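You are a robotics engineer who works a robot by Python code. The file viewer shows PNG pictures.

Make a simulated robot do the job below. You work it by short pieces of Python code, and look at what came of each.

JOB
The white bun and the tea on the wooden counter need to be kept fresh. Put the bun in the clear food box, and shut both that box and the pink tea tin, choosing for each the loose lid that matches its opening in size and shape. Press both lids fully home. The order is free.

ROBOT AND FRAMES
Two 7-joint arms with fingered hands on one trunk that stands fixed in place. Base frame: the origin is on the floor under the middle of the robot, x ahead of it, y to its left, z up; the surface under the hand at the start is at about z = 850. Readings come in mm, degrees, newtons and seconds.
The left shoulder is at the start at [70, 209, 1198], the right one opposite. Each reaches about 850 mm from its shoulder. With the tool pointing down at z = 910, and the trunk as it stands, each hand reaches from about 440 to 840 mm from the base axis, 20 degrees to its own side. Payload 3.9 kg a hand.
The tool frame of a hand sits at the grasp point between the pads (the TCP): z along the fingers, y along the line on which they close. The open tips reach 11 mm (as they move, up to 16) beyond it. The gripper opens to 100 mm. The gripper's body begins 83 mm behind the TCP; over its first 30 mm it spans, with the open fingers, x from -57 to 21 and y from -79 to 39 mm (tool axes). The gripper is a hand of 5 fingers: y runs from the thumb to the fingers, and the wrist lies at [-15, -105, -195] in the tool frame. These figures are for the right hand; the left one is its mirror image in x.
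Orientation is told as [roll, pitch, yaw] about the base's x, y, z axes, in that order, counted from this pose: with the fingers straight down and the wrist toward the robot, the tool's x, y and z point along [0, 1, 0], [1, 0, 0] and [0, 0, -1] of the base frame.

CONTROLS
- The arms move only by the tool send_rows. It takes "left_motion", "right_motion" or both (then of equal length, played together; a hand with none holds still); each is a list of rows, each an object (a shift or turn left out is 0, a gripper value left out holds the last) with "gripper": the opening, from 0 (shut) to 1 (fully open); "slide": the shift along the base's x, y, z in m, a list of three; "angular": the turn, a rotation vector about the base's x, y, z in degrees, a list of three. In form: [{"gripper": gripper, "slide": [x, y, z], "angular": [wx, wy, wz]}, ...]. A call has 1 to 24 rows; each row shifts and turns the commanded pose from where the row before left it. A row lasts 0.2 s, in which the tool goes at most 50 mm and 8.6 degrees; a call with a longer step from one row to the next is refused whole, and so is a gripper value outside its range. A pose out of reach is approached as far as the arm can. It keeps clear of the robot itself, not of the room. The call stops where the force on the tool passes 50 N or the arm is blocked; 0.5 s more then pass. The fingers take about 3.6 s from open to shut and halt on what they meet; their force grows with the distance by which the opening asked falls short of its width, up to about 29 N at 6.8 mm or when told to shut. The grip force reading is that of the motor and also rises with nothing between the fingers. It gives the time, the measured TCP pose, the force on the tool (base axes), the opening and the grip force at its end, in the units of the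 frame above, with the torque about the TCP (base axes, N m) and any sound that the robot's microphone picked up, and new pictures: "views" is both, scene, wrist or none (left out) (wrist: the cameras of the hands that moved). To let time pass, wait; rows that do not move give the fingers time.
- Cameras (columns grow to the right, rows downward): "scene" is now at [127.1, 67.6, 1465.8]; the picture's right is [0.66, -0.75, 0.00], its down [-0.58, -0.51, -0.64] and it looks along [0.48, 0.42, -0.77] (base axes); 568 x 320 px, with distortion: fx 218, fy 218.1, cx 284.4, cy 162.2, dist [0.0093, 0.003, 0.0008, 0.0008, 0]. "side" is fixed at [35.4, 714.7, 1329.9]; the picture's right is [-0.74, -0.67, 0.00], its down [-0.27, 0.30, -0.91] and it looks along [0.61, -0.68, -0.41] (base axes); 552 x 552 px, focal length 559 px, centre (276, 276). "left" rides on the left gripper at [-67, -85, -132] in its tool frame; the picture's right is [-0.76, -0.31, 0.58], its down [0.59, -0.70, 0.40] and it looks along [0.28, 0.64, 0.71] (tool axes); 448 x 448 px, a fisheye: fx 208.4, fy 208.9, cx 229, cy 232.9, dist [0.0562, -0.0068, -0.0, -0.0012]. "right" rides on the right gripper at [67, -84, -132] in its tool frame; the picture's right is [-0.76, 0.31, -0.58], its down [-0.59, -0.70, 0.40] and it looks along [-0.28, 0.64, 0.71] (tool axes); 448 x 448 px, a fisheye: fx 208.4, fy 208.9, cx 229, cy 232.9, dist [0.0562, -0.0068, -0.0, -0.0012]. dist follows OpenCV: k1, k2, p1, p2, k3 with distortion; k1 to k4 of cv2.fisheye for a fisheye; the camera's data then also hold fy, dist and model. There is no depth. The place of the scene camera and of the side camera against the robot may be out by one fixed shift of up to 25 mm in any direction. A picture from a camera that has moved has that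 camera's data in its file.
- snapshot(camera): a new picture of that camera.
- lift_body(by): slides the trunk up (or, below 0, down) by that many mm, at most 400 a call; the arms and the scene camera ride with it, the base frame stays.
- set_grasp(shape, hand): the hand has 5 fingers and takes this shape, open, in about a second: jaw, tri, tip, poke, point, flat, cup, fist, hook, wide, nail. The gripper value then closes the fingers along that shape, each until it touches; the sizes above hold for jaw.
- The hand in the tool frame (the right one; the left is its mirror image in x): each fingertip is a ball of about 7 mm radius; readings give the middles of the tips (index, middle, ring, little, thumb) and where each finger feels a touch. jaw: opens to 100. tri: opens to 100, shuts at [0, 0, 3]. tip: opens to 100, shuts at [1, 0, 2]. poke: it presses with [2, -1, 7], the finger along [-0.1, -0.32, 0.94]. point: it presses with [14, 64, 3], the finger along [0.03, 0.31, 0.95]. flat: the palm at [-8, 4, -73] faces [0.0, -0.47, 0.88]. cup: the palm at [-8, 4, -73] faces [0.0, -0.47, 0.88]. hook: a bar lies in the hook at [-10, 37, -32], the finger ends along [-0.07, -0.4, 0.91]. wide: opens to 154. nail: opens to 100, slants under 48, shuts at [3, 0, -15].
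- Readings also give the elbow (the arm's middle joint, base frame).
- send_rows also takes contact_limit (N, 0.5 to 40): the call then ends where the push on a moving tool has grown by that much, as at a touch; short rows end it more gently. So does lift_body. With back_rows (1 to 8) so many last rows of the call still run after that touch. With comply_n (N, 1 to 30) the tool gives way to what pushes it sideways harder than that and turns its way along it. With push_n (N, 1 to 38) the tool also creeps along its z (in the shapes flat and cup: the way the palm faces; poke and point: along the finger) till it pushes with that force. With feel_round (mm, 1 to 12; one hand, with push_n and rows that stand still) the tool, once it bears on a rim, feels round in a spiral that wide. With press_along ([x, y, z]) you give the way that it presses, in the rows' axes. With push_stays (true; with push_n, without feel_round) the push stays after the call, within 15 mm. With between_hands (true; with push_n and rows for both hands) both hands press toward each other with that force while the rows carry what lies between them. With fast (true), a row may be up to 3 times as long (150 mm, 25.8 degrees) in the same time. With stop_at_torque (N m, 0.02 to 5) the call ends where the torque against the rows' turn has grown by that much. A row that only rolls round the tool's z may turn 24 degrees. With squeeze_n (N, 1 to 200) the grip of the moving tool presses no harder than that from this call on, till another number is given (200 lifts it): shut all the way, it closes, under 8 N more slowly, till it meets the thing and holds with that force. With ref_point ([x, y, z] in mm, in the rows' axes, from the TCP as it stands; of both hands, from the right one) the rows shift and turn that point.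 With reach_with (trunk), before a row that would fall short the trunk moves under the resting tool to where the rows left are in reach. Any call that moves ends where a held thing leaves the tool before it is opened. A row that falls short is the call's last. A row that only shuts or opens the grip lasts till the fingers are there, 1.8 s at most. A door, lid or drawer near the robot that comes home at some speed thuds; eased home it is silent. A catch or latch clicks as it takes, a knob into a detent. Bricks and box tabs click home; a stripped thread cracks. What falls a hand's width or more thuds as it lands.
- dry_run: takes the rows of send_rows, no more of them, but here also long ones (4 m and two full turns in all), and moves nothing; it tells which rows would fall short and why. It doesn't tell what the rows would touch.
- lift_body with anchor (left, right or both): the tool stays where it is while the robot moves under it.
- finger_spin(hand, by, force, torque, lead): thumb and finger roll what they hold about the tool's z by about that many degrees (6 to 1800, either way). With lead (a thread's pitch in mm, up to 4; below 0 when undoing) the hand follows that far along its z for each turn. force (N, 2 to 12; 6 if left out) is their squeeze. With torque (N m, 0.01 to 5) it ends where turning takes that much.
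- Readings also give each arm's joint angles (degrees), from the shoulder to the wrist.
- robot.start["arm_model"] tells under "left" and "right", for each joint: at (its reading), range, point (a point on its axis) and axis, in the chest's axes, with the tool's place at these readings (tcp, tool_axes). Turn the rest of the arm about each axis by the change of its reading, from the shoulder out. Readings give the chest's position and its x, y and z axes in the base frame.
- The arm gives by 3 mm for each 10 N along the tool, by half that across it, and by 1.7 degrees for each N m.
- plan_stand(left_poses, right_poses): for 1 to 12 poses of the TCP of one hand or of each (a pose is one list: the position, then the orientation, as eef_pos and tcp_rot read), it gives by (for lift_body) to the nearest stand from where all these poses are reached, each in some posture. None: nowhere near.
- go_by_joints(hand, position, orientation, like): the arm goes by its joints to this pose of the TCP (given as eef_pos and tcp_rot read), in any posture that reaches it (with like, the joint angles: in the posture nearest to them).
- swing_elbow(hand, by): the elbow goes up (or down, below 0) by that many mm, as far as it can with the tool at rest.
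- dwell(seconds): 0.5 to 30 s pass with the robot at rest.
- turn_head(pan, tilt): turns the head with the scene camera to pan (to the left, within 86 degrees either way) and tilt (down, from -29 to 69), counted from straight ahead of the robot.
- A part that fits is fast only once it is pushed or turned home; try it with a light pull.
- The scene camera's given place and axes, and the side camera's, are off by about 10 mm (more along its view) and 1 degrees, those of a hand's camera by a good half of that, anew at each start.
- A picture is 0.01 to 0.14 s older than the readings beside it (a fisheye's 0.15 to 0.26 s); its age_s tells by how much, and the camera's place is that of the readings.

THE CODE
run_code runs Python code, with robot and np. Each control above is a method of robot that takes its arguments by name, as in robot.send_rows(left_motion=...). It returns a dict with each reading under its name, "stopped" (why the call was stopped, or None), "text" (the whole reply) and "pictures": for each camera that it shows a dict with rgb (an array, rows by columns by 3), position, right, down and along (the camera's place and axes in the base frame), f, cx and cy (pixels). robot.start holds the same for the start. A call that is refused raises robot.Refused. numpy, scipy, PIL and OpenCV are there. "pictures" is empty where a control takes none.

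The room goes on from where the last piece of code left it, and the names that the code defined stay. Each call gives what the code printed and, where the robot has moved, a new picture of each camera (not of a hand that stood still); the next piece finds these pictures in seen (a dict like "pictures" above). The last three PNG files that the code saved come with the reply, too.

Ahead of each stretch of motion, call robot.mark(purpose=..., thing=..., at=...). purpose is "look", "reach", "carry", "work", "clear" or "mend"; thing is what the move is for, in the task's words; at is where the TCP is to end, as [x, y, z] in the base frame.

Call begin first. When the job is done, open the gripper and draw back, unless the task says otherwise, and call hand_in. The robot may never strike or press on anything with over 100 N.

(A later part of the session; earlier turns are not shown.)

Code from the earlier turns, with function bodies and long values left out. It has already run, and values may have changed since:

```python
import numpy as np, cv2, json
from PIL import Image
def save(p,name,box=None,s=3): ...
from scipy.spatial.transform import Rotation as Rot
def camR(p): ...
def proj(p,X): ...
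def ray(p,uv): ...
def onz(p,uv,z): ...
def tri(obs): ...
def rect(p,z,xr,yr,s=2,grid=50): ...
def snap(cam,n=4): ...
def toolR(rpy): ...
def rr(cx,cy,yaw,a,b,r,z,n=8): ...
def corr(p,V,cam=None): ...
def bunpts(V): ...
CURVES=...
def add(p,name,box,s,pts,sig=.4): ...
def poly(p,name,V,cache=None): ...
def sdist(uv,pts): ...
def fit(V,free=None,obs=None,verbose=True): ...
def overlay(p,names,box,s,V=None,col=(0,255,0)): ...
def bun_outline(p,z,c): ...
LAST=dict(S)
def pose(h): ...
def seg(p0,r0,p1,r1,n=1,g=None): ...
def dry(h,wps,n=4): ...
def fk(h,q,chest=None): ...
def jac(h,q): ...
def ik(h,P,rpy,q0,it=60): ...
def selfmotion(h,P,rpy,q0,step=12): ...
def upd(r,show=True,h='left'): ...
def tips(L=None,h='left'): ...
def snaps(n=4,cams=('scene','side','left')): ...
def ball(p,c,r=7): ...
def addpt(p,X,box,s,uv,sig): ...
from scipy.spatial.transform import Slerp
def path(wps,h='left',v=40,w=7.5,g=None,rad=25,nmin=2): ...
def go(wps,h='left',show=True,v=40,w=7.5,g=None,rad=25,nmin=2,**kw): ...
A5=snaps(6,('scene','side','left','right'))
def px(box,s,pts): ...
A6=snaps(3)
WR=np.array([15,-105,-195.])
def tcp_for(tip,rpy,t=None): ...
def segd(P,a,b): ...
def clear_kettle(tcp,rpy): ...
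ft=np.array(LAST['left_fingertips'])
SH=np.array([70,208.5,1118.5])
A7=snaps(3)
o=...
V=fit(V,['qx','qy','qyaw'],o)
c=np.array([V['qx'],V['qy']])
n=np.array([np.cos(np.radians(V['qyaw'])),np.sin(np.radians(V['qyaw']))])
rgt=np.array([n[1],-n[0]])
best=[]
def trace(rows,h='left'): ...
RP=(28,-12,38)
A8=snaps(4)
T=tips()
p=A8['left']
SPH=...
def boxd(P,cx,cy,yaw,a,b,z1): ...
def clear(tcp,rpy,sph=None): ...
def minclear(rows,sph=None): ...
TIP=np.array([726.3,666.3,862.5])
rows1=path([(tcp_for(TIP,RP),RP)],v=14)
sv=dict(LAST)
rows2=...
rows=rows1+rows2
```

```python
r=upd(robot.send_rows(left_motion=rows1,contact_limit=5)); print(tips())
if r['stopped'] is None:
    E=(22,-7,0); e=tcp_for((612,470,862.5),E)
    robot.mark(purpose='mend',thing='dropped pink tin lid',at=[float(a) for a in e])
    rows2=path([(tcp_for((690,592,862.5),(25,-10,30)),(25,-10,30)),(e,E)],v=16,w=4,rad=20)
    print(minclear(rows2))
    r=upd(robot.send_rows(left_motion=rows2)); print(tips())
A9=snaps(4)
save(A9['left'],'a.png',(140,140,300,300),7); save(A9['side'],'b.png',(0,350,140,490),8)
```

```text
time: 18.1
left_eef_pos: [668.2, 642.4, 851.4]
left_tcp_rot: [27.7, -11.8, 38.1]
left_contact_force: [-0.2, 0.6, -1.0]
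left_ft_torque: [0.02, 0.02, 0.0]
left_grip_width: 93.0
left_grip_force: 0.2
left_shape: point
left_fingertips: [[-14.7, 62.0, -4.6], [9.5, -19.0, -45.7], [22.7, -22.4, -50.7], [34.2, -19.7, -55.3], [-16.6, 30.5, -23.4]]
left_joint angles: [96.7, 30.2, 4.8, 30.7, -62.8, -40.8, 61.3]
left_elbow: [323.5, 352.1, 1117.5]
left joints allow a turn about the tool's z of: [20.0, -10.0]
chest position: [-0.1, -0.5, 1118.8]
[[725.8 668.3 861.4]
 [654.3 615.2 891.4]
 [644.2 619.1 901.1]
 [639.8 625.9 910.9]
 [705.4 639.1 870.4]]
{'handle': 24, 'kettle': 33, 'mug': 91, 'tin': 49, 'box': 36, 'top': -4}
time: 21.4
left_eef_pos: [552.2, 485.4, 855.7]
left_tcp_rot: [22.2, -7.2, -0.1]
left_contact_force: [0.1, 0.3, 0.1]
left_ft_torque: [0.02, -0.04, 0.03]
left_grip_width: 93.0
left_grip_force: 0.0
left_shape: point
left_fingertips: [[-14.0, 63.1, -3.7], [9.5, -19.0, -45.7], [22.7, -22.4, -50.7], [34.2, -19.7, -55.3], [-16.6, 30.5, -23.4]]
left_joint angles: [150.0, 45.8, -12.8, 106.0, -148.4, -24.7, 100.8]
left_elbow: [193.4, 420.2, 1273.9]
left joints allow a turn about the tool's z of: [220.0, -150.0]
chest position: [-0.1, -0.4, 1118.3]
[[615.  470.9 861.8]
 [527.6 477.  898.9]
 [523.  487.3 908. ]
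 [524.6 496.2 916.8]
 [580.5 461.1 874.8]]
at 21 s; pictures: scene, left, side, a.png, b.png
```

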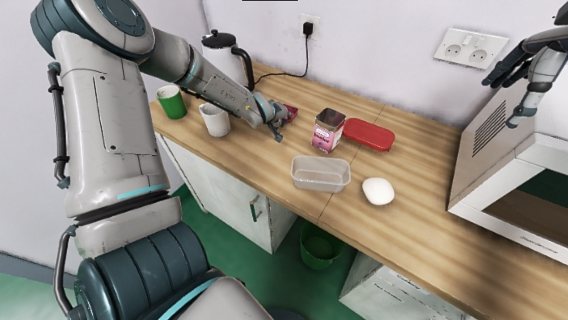

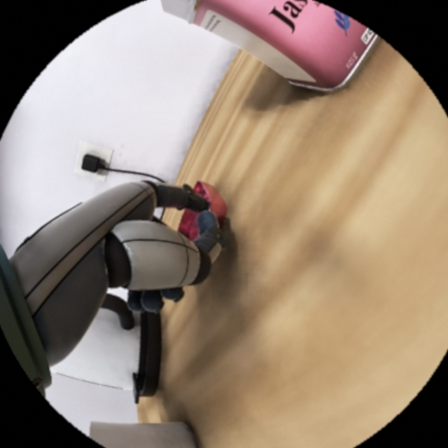

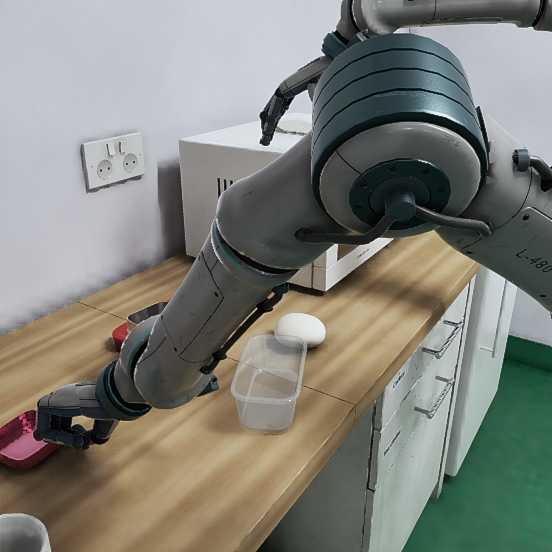

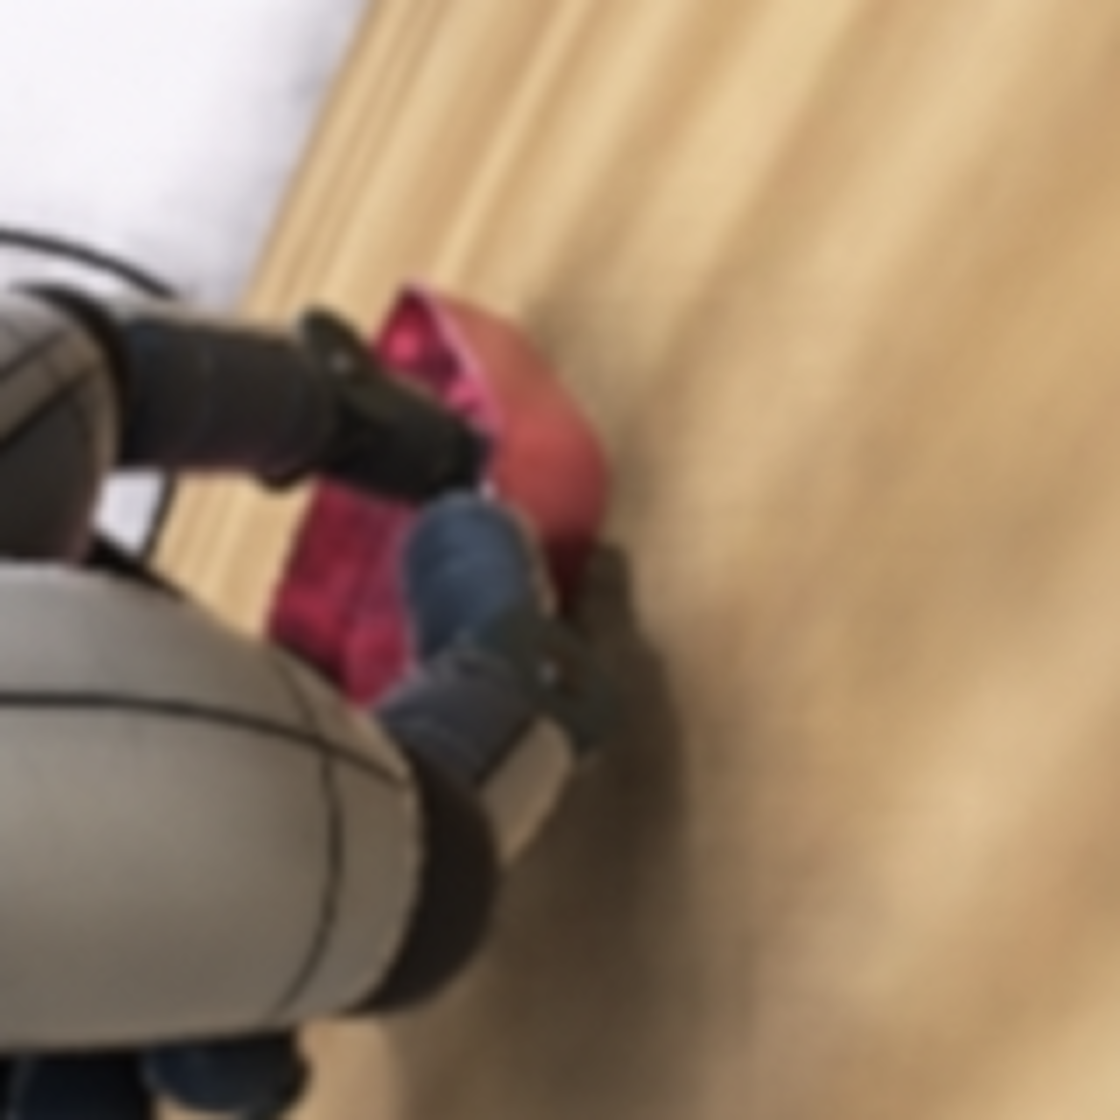

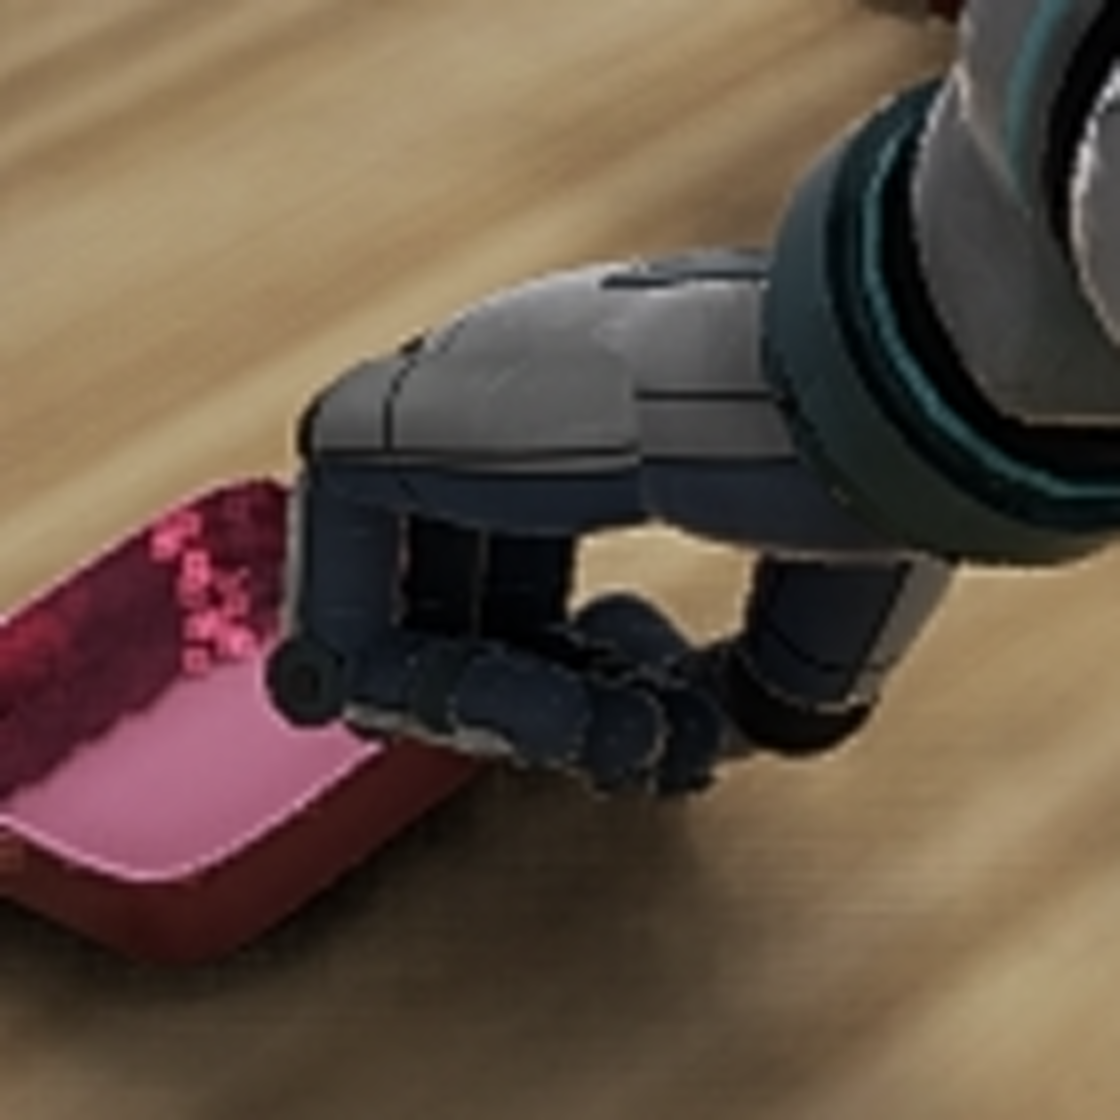

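```python
V.update(qx=638,qy=503,qyaw=10)
o=[(A9['side'],'q_top',px((0,350),8,[(5,618),(100,555),(200,495),(255,477),(5,822),(80,860),(150,880),(220,855),(300,800),(375,748)]),.4),
   (A9['side'],'q_bot',px((0,350),8,[(10,895),(100,943),(170,965),(240,938),(350,860),(460,783)]),.5),
   (A9['left'],'q_top',px((140,140),7,[(412,288),(450,335),(480,390),(497,440),(385,335),(305,510),(272,620)]),.6),
   (A9['left'],'q_bot',px((140,140),7,[(520,335),(570,400),(605,465),(595,540)]),.6)]
V=fit(V,['qx','qy','qyaw'],o)
def follow(wps,n=12,q=None):
    q=np.array(LAST['left_joint angles']) if q is None else q; p,r=pose('left')
    for p1,r1 in wps:
        sl=Slerp([0,1],Rot.from_euler('xyz',[r,r1],degrees=True)); mc={}
        for t in np.linspace(0,1,n+1)[1:]:
            pp=p+(np.array(p1)-p)*t; rr_=sl(t).as_euler('xyz',degrees=True); q,pts,ok=ik('left',pp,rr_,q)
            for k,v in clear(pp,rr_).items(): mc[k]=min(mc.get(k,999),v)
        print(np.round(p1),r1,ok,np.round(q),'elbow',np.round(pts[3]),'w',np.round(pts[5]),mc); p,r=np.array(p1,float),r1
WA=[((560,485,900),(22,-7,0)),((626,501,920),(45,0,-80)),((626,501,862),(48,0,-80)),((620,480,925),(20,0,-50)),((620,460,925),(-40,0,10)),((620,450,908),(-75,0,50))]
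follow(WA); dry('left',WA,4)
WB=[((460,500,858),(22,-7,-20)),((470,500,900),(22,-7,-20)),((543,465,920),(45,0,-35)),((543,465,862),(48,0,-35)),((570,465,925),(20,0,-20)),((610,460,925),(-40,0,20)),((620,450,908),(-75,0,50))]
follow(WB); dry('left',WB,3)
```

```text
qx 632.12±0.27; qy 501.45±0.27; qyaw 12.30±0.87
[('side', 'q_top', 0.26), ('side', 'q_bot', 0.33), ('left', 'q_top', 0.51), ('left', 'q_bot', 0.48)]
[560 485 900] (22, -7, 0) True [ 154.   37.  -17.  106. -143.  -17.   99.] elbow [ 194.  388. 1309.] w [ 433.  426. 1072.] {'handle': 114, 'kettle': 154, 'mug': 95, 'tin': 88, 'box': 37, 'top': 8}
[626 501 920] (45, 0, -80) True [ 134.   53.   -3.   65. -164.   60.    1.] elbow [ 216.  438. 1218.] w [ 482.  582. 1068.] {'handle': 74, 'kettle': 65, 'mug': 12, 'tin': 89, 'box': 68, 'top': 49}
[626 501 862] (48, 0, -80) True [ 123.   57.    5.   64. -160.   57.   -8.] elbow [ 220.  448. 1181.] w [ 475.  581. 1004.] {'handle': 72, 'kettle': 65, 'mug': -9, 'tin': 114, 'box': 168, 'top': 12}
[620 480 925] (20, 0, -50) True [ 136.   33.  -18.   71. -152.   52.   45.] elbow [ 256.  371. 1270.] w [ 512.  527. 1113.] {'handle': 77, 'kettle': 74, 'mug': 1, 'tin': 88, 'box': 166, 'top': 18}
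[620 460 925] (-40, 0, 10) True [ 126.   34.  -24.   64. -132.   67.  105.] elbow [ 274.  380. 1232.] w [ 493.  576. 1065.] {'handle': 74, 'kettle': 64, 'mug': 54, 'tin': 92, 'box': 167, 'top': 60}
[620 450 908] (-75, 0, 50) True [136.  58. -10.  93. -77.  49.  73.] elbow [ 194.  455. 1205.] w [405. 493. 944.] {'handle': 75, 'kettle': 72, 'mug': -1, 'tin': 70, 'box': 126, 'top': 11}
every row is in reach
left fingertips at the last pose, as now bent (base frame): [[659.0, 497.0, 923.0], [571.0, 464.0, 910.0], [563.0, 467.0, 899.0], [559.0, 474.0, 890.0], [624.0, 484.0, 931.0]]
[460 500 858] (22, -7, -20) False [ 170.   49.  -55.  122. -152.    1.   56.] elbow [ 117.  441. 1285.] w [236. 488. 972.] {'handle': 115, 'kettle': 154, 'mug': 54, 'tin': 97, 'box': 40, 'top': 4}
[470 500 900] (22, -7, -20) True [170.  37. -40. 116. -88.  19.   2.] elbow [ 130.  398. 1329.] w [ 330.  488. 1072.] {'handle': 143, 'kettle': 160, 'mug': 55, 'tin': 140, 'box': 124, 'top': 10}
[543 465 920] (45, 0, -35) True [151.  17. -30. 116. -55.  36. -41.] elbow [ 223.  308. 1343.] w [ 384.  421. 1068.] {'handle': 144, 'kettle': 163, 'mug': 62, 'tin': 61, 'box': 88, 'top': 50}
[543 465 862] (48, 0, -35) True [138.  17. -28. 115. -47.  49. -53.] elbow [ 270.  305. 1304.] w [ 380.  415. 1004.] {'handle': 172, 'kettle': 196, 'mug': 92, 'tin': 60, 'box': 73, 'top': 12}
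[570 465 925] (20, 0, -20) True [159.  48. -11.  99. -53. -17. -16.] elbow [ 164.  425. 1287.] w [ 453.  452. 1113.] {'handle': 145, 'kettle': 184, 'mug': 93, 'tin': 57, 'box': 65, 'top': 18}
[610 460 925] (-40, 0, 20) True [141.  72.  15.  77. -11. -35.  -1.] elbow [ 153.  480. 1175.] w [ 464.  553. 1065.] {'handle': 80, 'kettle': 99, 'mug': 54, 'tin': 82, 'box': 113, 'top': 60}
[620 450 908] (-75, 0, 50) True [ 105.   87.   46.   93.  108.  -20. -106.] elbow [ 109.  495. 1108.] w [405. 493. 944.] {'handle': 80, 'kettle': 104, 'mug': 10, 'tin': 70, 'box': 126, 'top': 11}
every row is in reach
left fingertips at the last pose, as now bent (base frame): [[659.0, 497.0, 922.0], [571.0, 464.0, 910.0], [563.0, 467.0, 899.0], [559.0, 474.0, 889.0], [624.0, 484.0, 930.0]]
at 21 s; pictures: scene, side
```

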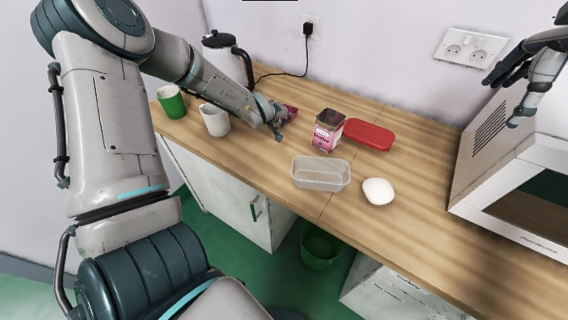

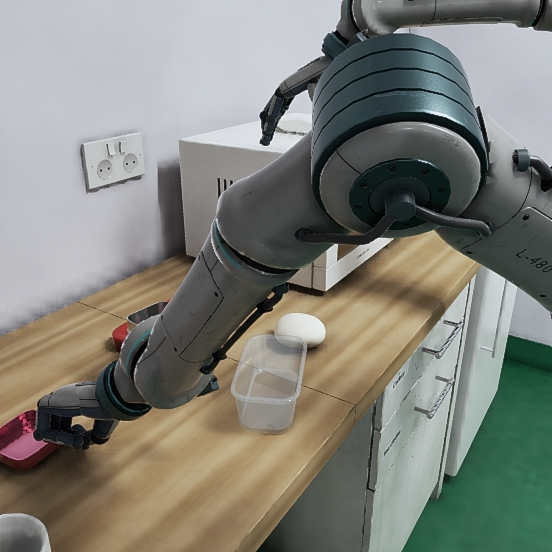

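```python
ft=np.array(LAST['left_fingertips'])
E=(22,-7,-18)
rows=path([(tcp_for((535,470,862),E),E)],v=16,w=4)
sv=dict(LAST); LAST['left_eef_pos'],LAST['left_tcp_rot']=trace(rows)[-1]
rows2=path([(tcp_for((545,473,895),(25,-5,-20)),(25,-5,-20)),((555,462,925),(45,0,-29))],v=28,w=6,rad=12)
LAST.update(sv); rows=rows+rows2
print(len(rows),minclear(rows)); print(np.array([p+toolR(r)@ft[0] for p,r in trace(rows)]))
d=robot.dry_run(left_motion=rows)['text']; print(d)
if d.startswith('every'):
    robot.mark(purpose='mend',thing='dropped pink tin lid',at=[555,462,925])
    r=upd(robot.send_rows(left_motion=rows),False); print(r['stopped'])
    r=upd(robot.set_grasp(shape='tip',hand='left'))
```

```text
14 {'handle': 114, 'kettle': 151, 'mug': 53, 'tin': 49, 'box': 40, 'top': 4}
[[608.1 470.8 861.8]
 [594.2 470.5 861.8]
 [580.  470.2 861.9]
 [565.7 470.1 861.9]
 [551.2 470.  861.9]
 [540.2 470.  862. ]
 [535.  470.  862. ]
 [538.3 471.  873. ]
 [546.1 471.1 892.8]
 [559.4 459.8 900.8]
 [573.8 446.8 906.4]
 [588.3 434.1 911.9]
 [599.1 424.8 915.9]
 [604.1 420.5 917.7]]
every row is in reach
left fingertips at the last pose, as now bent (base frame): [[603.0, 420.0, 918.0], [525.0, 449.0, 964.0], [526.0, 455.0, 976.0], [530.0, 457.0, 988.0], [566.0, 421.0, 930.0]]
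None
time: 27.0
left_eef_pos: [554.0, 459.9, 925.6]
left_tcp_rot: [45.0, 0.2, -29.0]
left_contact_force: [0.4, 0.3, -0.1]
left_ft_torque: [0.02, 0.01, -0.01]
left_grip_width: 99.6
left_grip_force: 0.1
left_shape: tip
left_fingertips: [[-1.0, 54.6, -0.2], [9.3, -13.3, -33.5], [23.4, -19.0, -43.3], [34.4, -16.3, -50.6], [-1.5, -50.0, 5.3]]
left_joint angles: [140.8, 97.0, 34.7, 115.8, -124.1, -54.6, 9.2]
left_elbow: [77.3, 497.4, 1089.5]
chest position: [-0.1, -0.5, 1118.3]
at 27 s; pictures: scene, left, side
```

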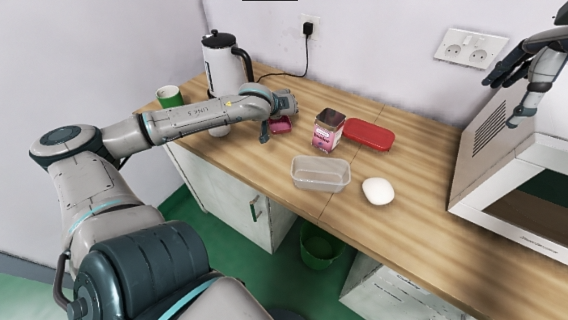

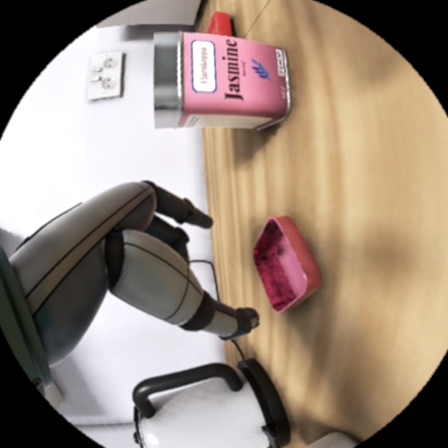

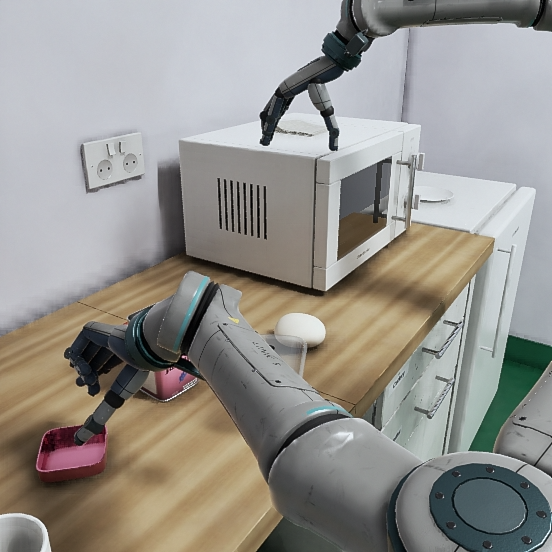

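```python
A10=snaps(6); T=tips()
V.update(qx=568,qy=481,qyaw=-29)
p=A10['left']; Image.fromarray(overlay(p,['q_top','q_bot']+[ball(p,T[i]) for i in(0,4)],(180,190,340,350),7)).save('a.png')
p=A10['side']; Image.fromarray(overlay(p,['q_top','q_bot']+[ball(p,T[i]) for i in(0,1,2,3,4)],(20,320,160,495),7)).save('b.png')
p=A10['left']; Image.fromarray(overlay(p,['tin_top','tin_bead','tin_bot'],(140,15,305,145),7)).save('c.png')
```

```text
at 27 s; pictures: a.png, b.png, c.png
```

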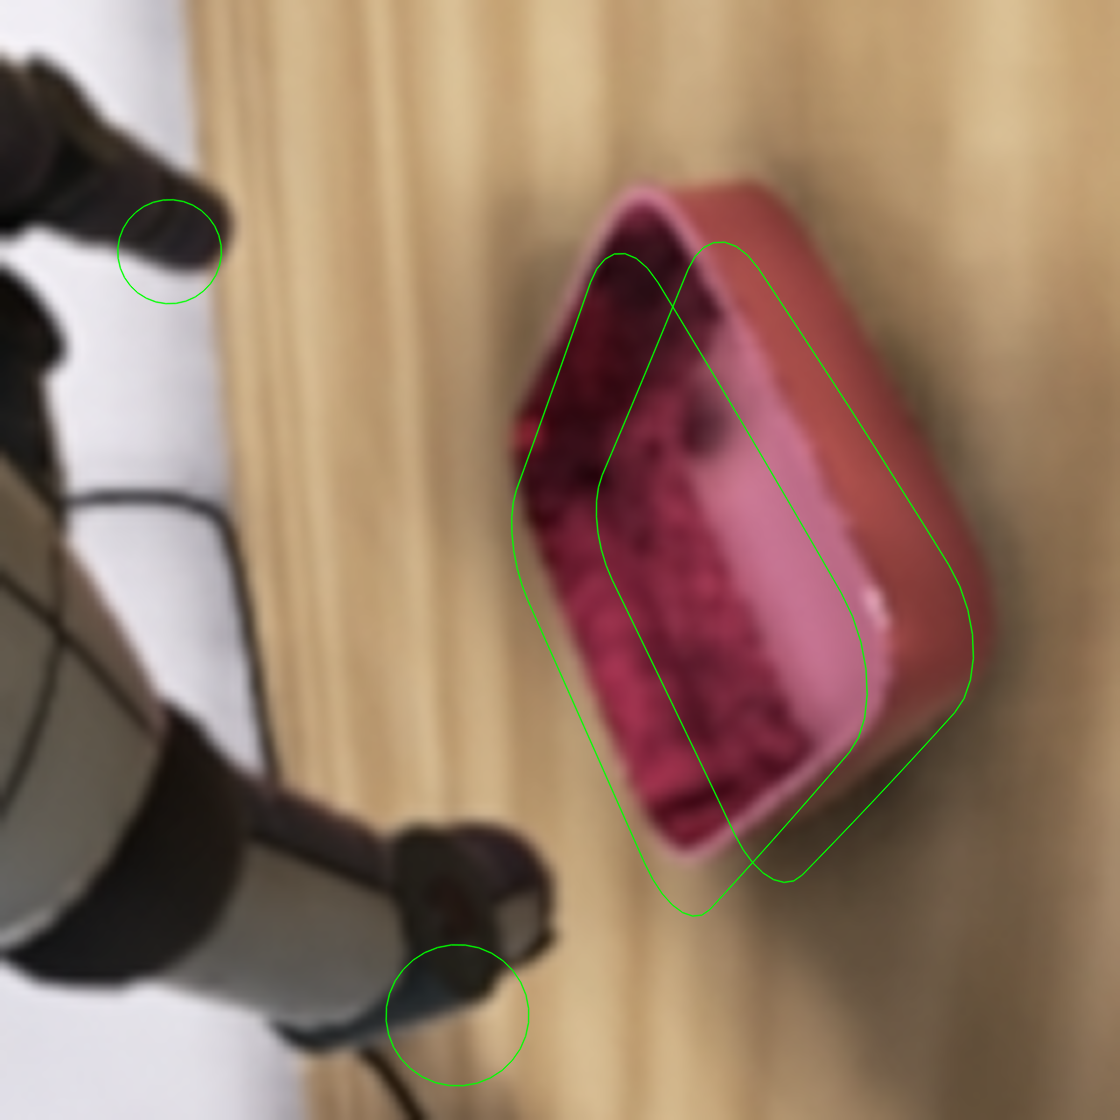

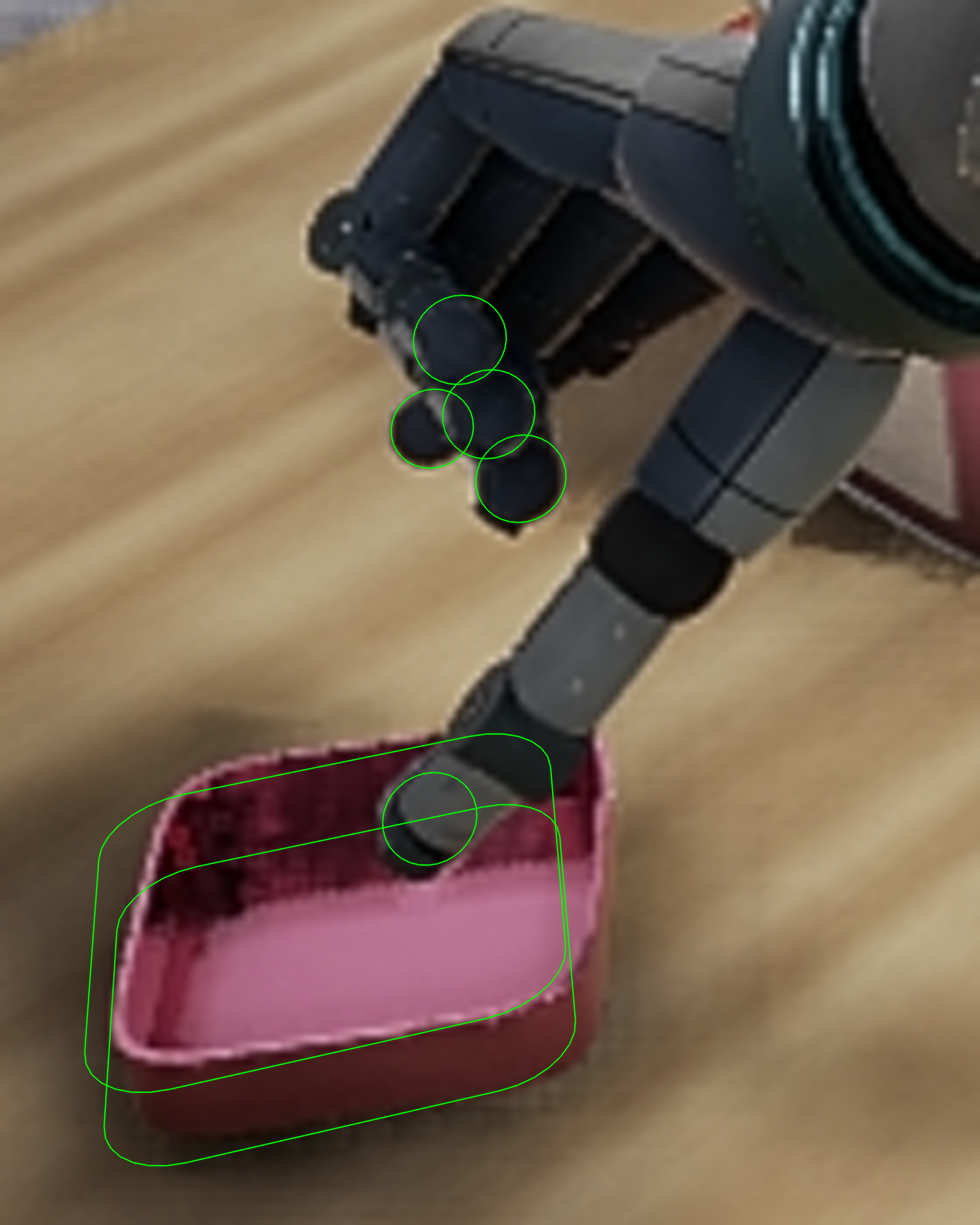

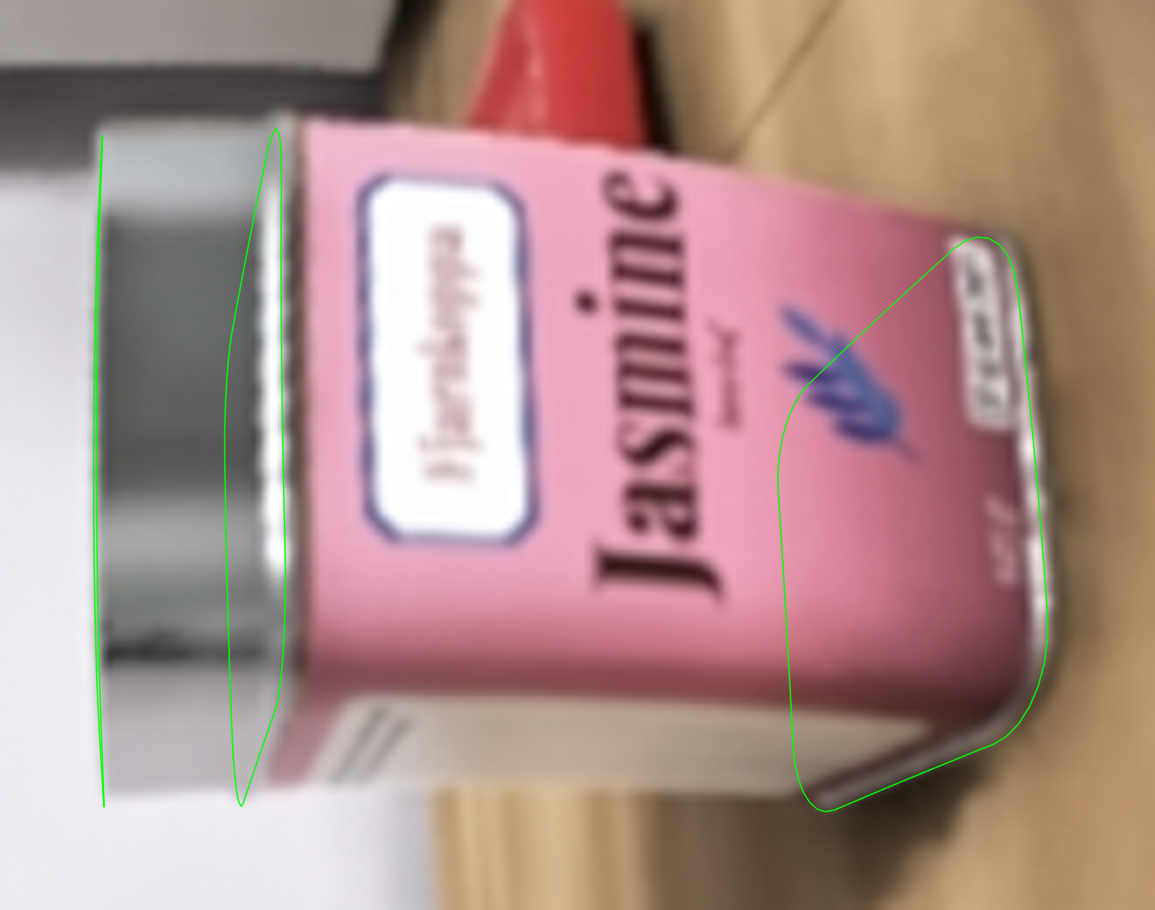

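```python
V.update(qh=18,qa=75.5)
CURVES['q_top']=lambda V:rr(V['qx'],V['qy'],V['qyaw'],V['qa'],V['qa'],13.5,V['z0']+V['qh'])
CURVES['q_bot']=lambda V:rr(V['qx'],V['qy'],V['qyaw'],V['qa'],V['qa'],13.5,V['z0']+.7)
o=[(A10['side'],'q_top',px((20,320),7,[(120,1010),(135,920),(160,830),(185,790),(240,765),(330,748),(430,736),(600,745),(604,800),(594,900),(580,965),(545,1000),(480,1017),(380,1032),(280,1047),(190,1060),(140,1052)]),.4),
   (A10['side'],'q_bot',px((20,320),7,[(160,1125),(210,1137),(320,1120),(440,1100),(540,1082),(590,1040)]),.6),
   (A10['left'],'q_top',px((180,190),7,[(640,190),(675,210),(720,290),(790,420),(850,545),(880,615),(880,690),(840,745),(770,805),(710,852),(680,855),(645,820),(580,670),(530,530),(510,440),(545,355),(600,240)]),.6),
   (A10['left'],'q_bot',px((180,190),7,[(750,180),(800,230),(870,350),(940,480),(985,575),(992,640),(960,700)]),.6)]
V=fit(V,['qx','qy','qyaw','qh','qa'],o)
```

```text
qx 567.73±0.26; qy 472.75±0.16; qyaw -35.43±0.43; qh 16.35±0.22; qa 76.40±0.22
[('side', 'q_top', 0.35), ('side', 'q_bot', 0.6), ('left', 'q_top', 0.32), ('left', 'q_bot', 0.38)]
at 27 s; pictures: none, as the robot has not moved
```

```python
psi=V['qyaw']; rg=np.array([np.sin(np.radians(psi)),-np.cos(np.radians(psi))])
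G=np.r_[np.array([V['qx'],V['qy']])+11*rg,862.0]; GR=(48,0,psi)
robot.mark(purpose='mend',thing='dropped pink tin lid',at=[float(a) for a in G])
rows=path([(G+[0,0,30],GR),(G,GR)],v=16,g=0.97); print(minclear(rows))
r=upd(robot.send_rows(left_motion=rows,contact_limit=3)); T=tips(); print(T)
A11=snaps(4)
p=A11['left']; Image.fromarray(overlay(p,['q_top','q_bot']+[ball(p,T[i]) for i in(0,4)],(140,190,300,380),6)).save('a.png')
p=A11['side']; Image.fromarray(overlay(p,['q_top','q_bot']+[ball(p,T[i]) for i in(0,4)],(20,370,160,505),8)).save('b.png')
```

```text
{'handle': 164, 'kettle': 192, 'mug': 99, 'tin': 48, 'box': 65, 'top': 12}
time: 30.0
left_eef_pos: [563.2, 465.8, 862.5]
left_tcp_rot: [47.8, 0.0, -35.5]
left_contact_force: [-0.8, 0.0, -0.6]
left_ft_torque: [-0.01, 0.03, 0.01]
left_grip_width: 95.7
left_grip_force: 0.0
left_shape: tip
left_fingertips: [[-0.1, 54.1, 0.0], [8.1, -11.3, -31.9], [23.9, -16.7, -40.8], [33.6, -15.5, -48.5], [-0.2, -56.1, 2.7]]
left_joint angles: [137.8, 94.7, 25.4, 110.9, -140.7, -36.6, 10.2]
left_elbow: [85.3, 497.3, 1094.0]
left joints allow a turn about the tool's z of: [330.0, -20.0]
chest position: [-0.1, -0.5, 1118.3]
[[607.2 434.3 862.4]
 [543.4 457.6 889.9]
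 [541.4 464.  907.6]
 [542.8 463.9 920. ]
 [518.6 499.9 860.5]]
at 30 s; pictures: scene, left, side, a.png, b.png
```

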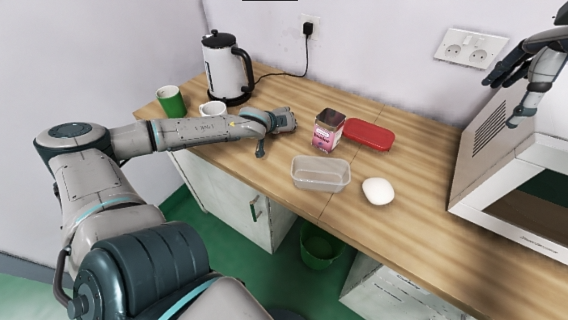

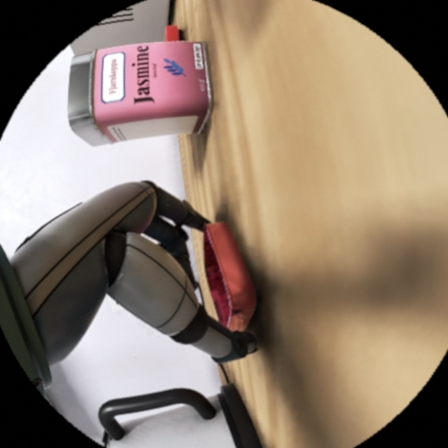

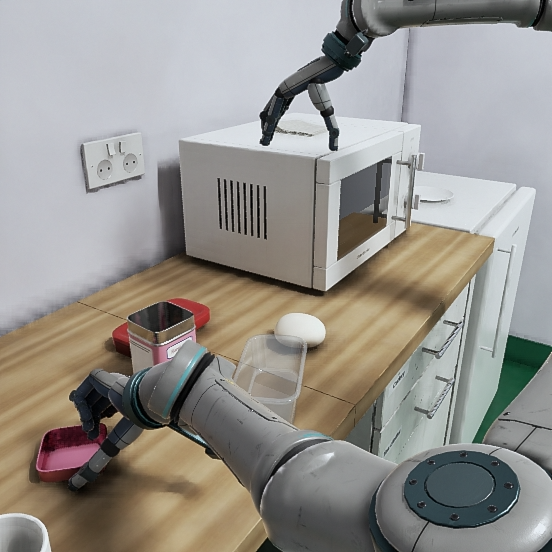

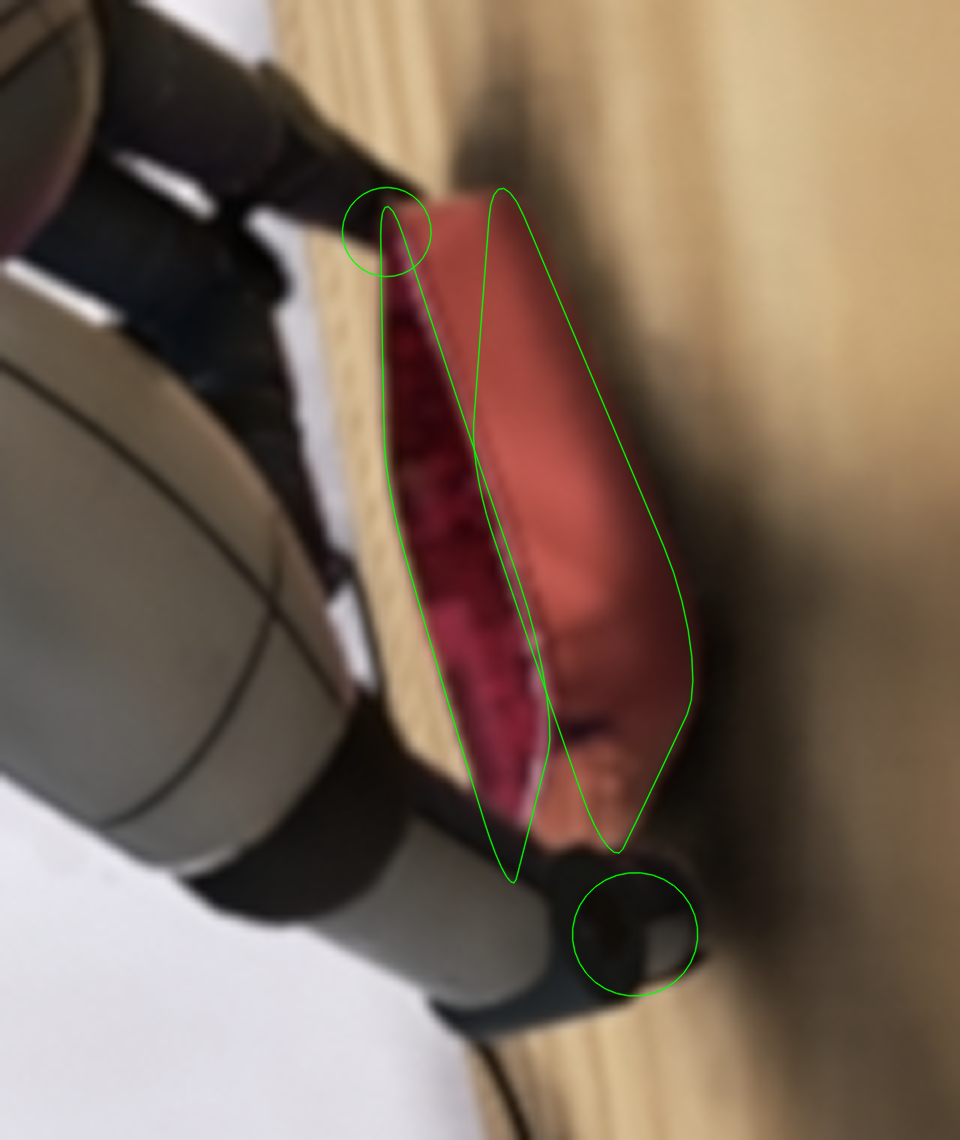

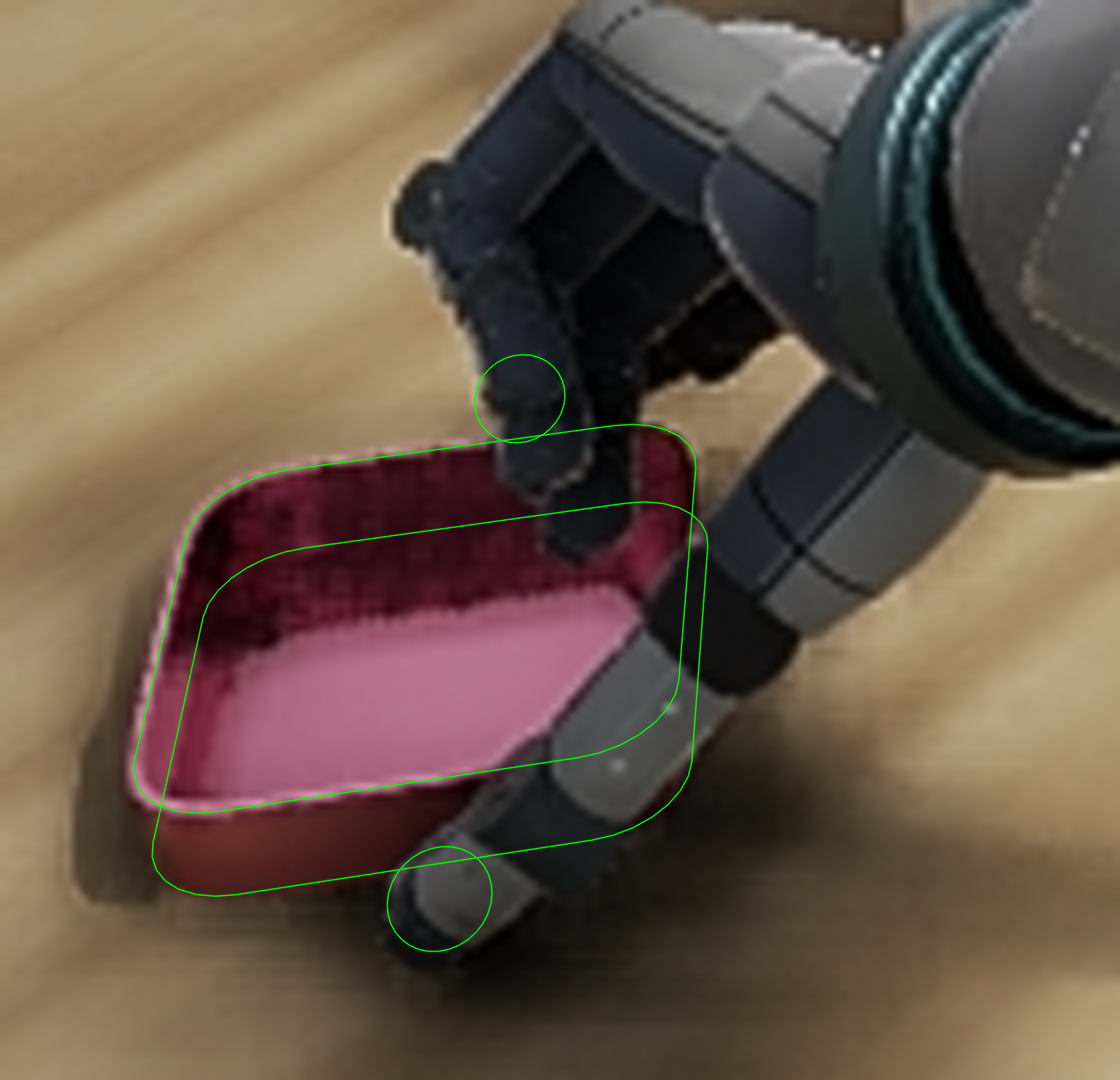

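```python
r=upd(robot.send_rows(left_motion=[{'slide':[-0.001,-0.0015,-0.0017],'gripper':0.9},{'gripper':0.0}],squeeze_n=5)); T=tips(); print(T)
def touches():
    print(LAST.get('left_touch'))
touches()
A12=snaps(4)
p=A12['left']; Image.fromarray(overlay(p,['q_top','q_bot']+[ball(p,T[i]) for i in(0,4)],(140,190,300,380),6)).save('a.png')
p=A12['side']; Image.fromarray(overlay(p,['q_top','q_bot']+[ball(p,T[i]) for i in(0,4)],(20,370,160,505),8)).save('b.png')
```

```text
time: 31.6
left_eef_pos: [560.2, 462.5, 859.8]
left_tcp_rot: [47.8, 0.1, -35.5]
left_contact_force: [0.2, 0.8, 1.4]
left_ft_torque: [-0.01, 0.03, 0.0]
left_grip_width: 81.1
left_grip_force: 5.0
left_shape: tip
left_fingertips: [[0.0, 47.9, 2.0], [8.4, -14.6, -38.6], [23.6, -17.7, -47.4], [31.5, -16.8, -56.4], [1.4, -47.8, 3.4]]
left_touch: [[-2.8, 38.0, -13.4], -, -, -, [1.0, -43.1, 2.9]]
left_joint angles: [137.8, 95.0, 25.2, 111.3, -141.1, -36.8, 10.6]
left_elbow: [81.7, 497.1, 1093.7]
left joints allow a turn about the tool's z of: [330.0, -20.0]
chest position: [-0.2, -0.6, 1118.3]
[[600.1 435.9 858.4]
 [535.  452.3 892. ]
 [534.7 457.  909.2]
 [534.6 455.4 921. ]
 [523.3 493.1 858.6]]
[[-2.8, 38.0, -13.4], None, None, None, [1.0, -43.1, 2.9]]
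at 32 s; pictures: scene, left, side, a.png, b.png
```

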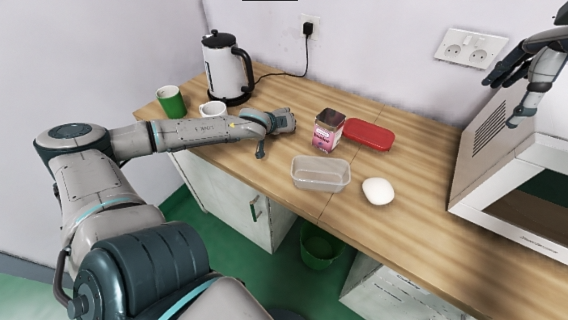

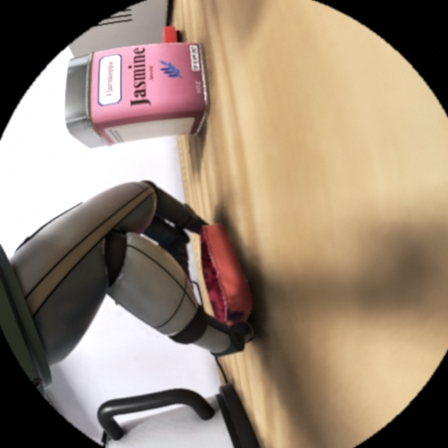

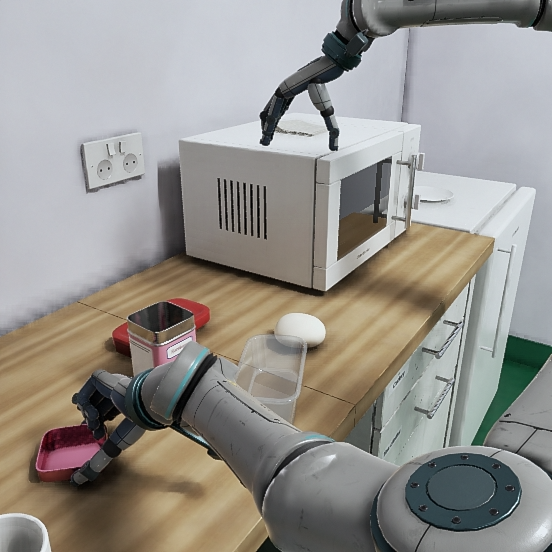

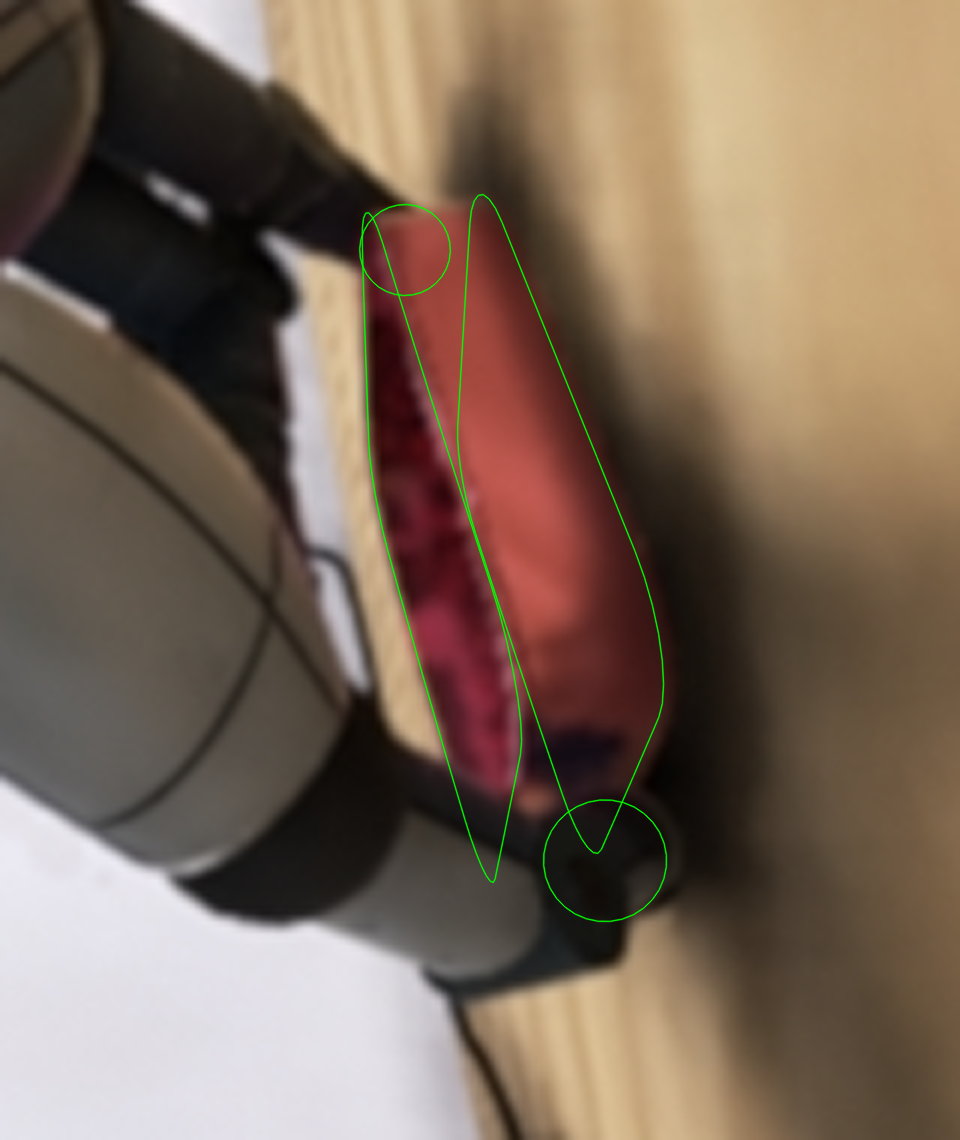

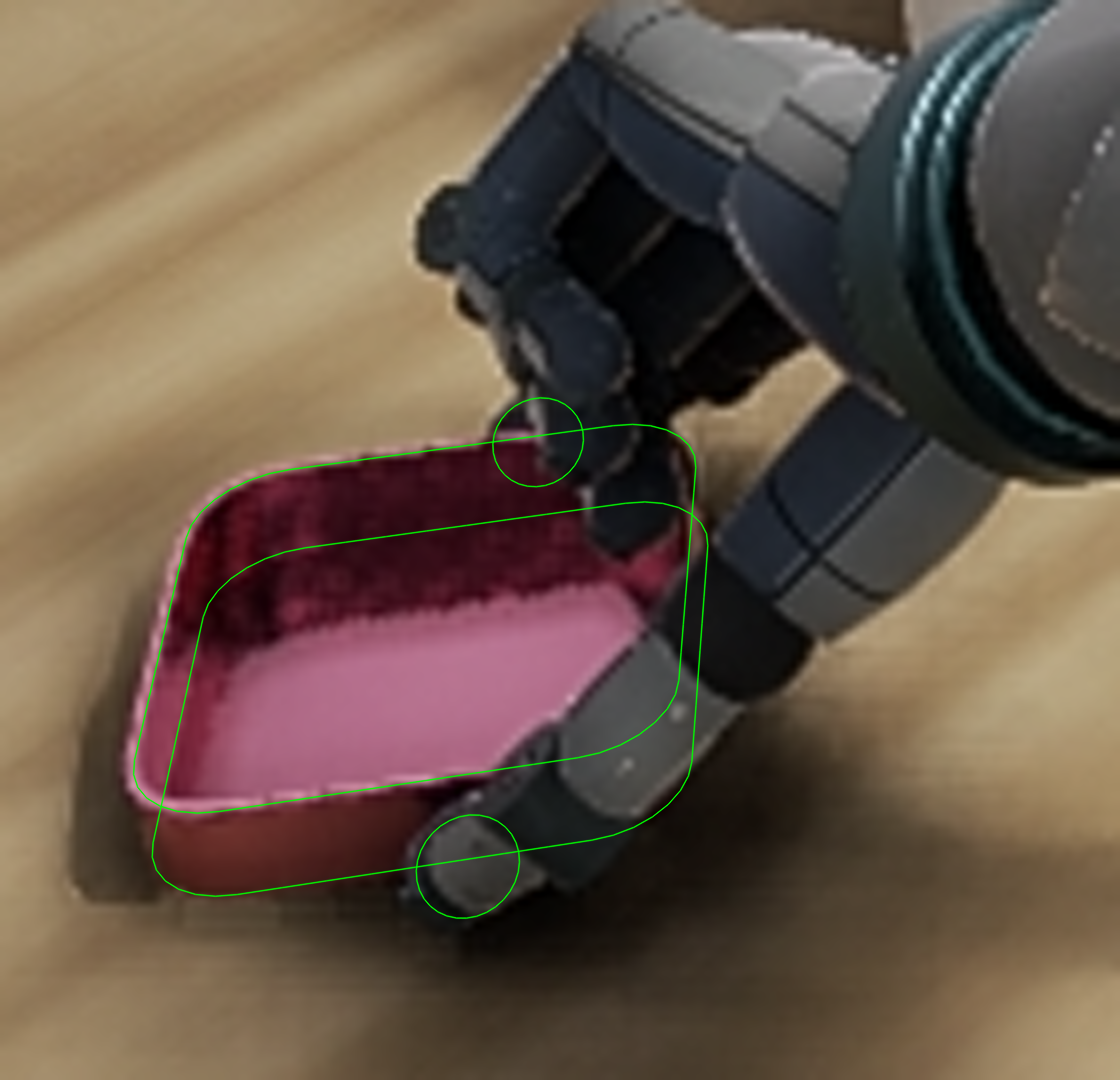

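```python
def brief(r):
    upd(r,False); print(r['time'],r['left_eef_pos'],r['left_tcp_rot'],'F',r['left_contact_force'],r.get('left_mean force'),'w',r['left_grip_width'],'g',r['left_grip_force'],'\n   tips',r['left_fingertips'],'\n   touch',r.get('left_touch'),r['stopped'],r.get('heard')); return r
r=brief(robot.send_rows(left_motion=[{'slide':[0,0,0.004]},{'slide':[0,0,0.006]},{'slide':[0,0,0.004]}]))
A13=snaps(3)
save(A13['left'],'a.png',(140,190,300,380),6); save(A13['side'],'b.png',(20,370,160,505),8)
```

```text
32.6 [561.5, 463.2, 873.1] [47.8, -0.1, -35.6] F [0.2, -0.6, -0.4] None w 81.0 g 5.6 
   tips [[0.0, 47.9, 2.0], [8.6, -15.8, -46.1], [22.3, -18.9, -52.5], [32.0, -17.5, -60.3], [0.2, -47.9, 3.1]] 
   touch [[-2.6, 37.8, -13.4], None, None, None, [0.3, -42.1, 3.9]] None None
at 33 s; pictures: scene, left, side, a.png, b.png
```

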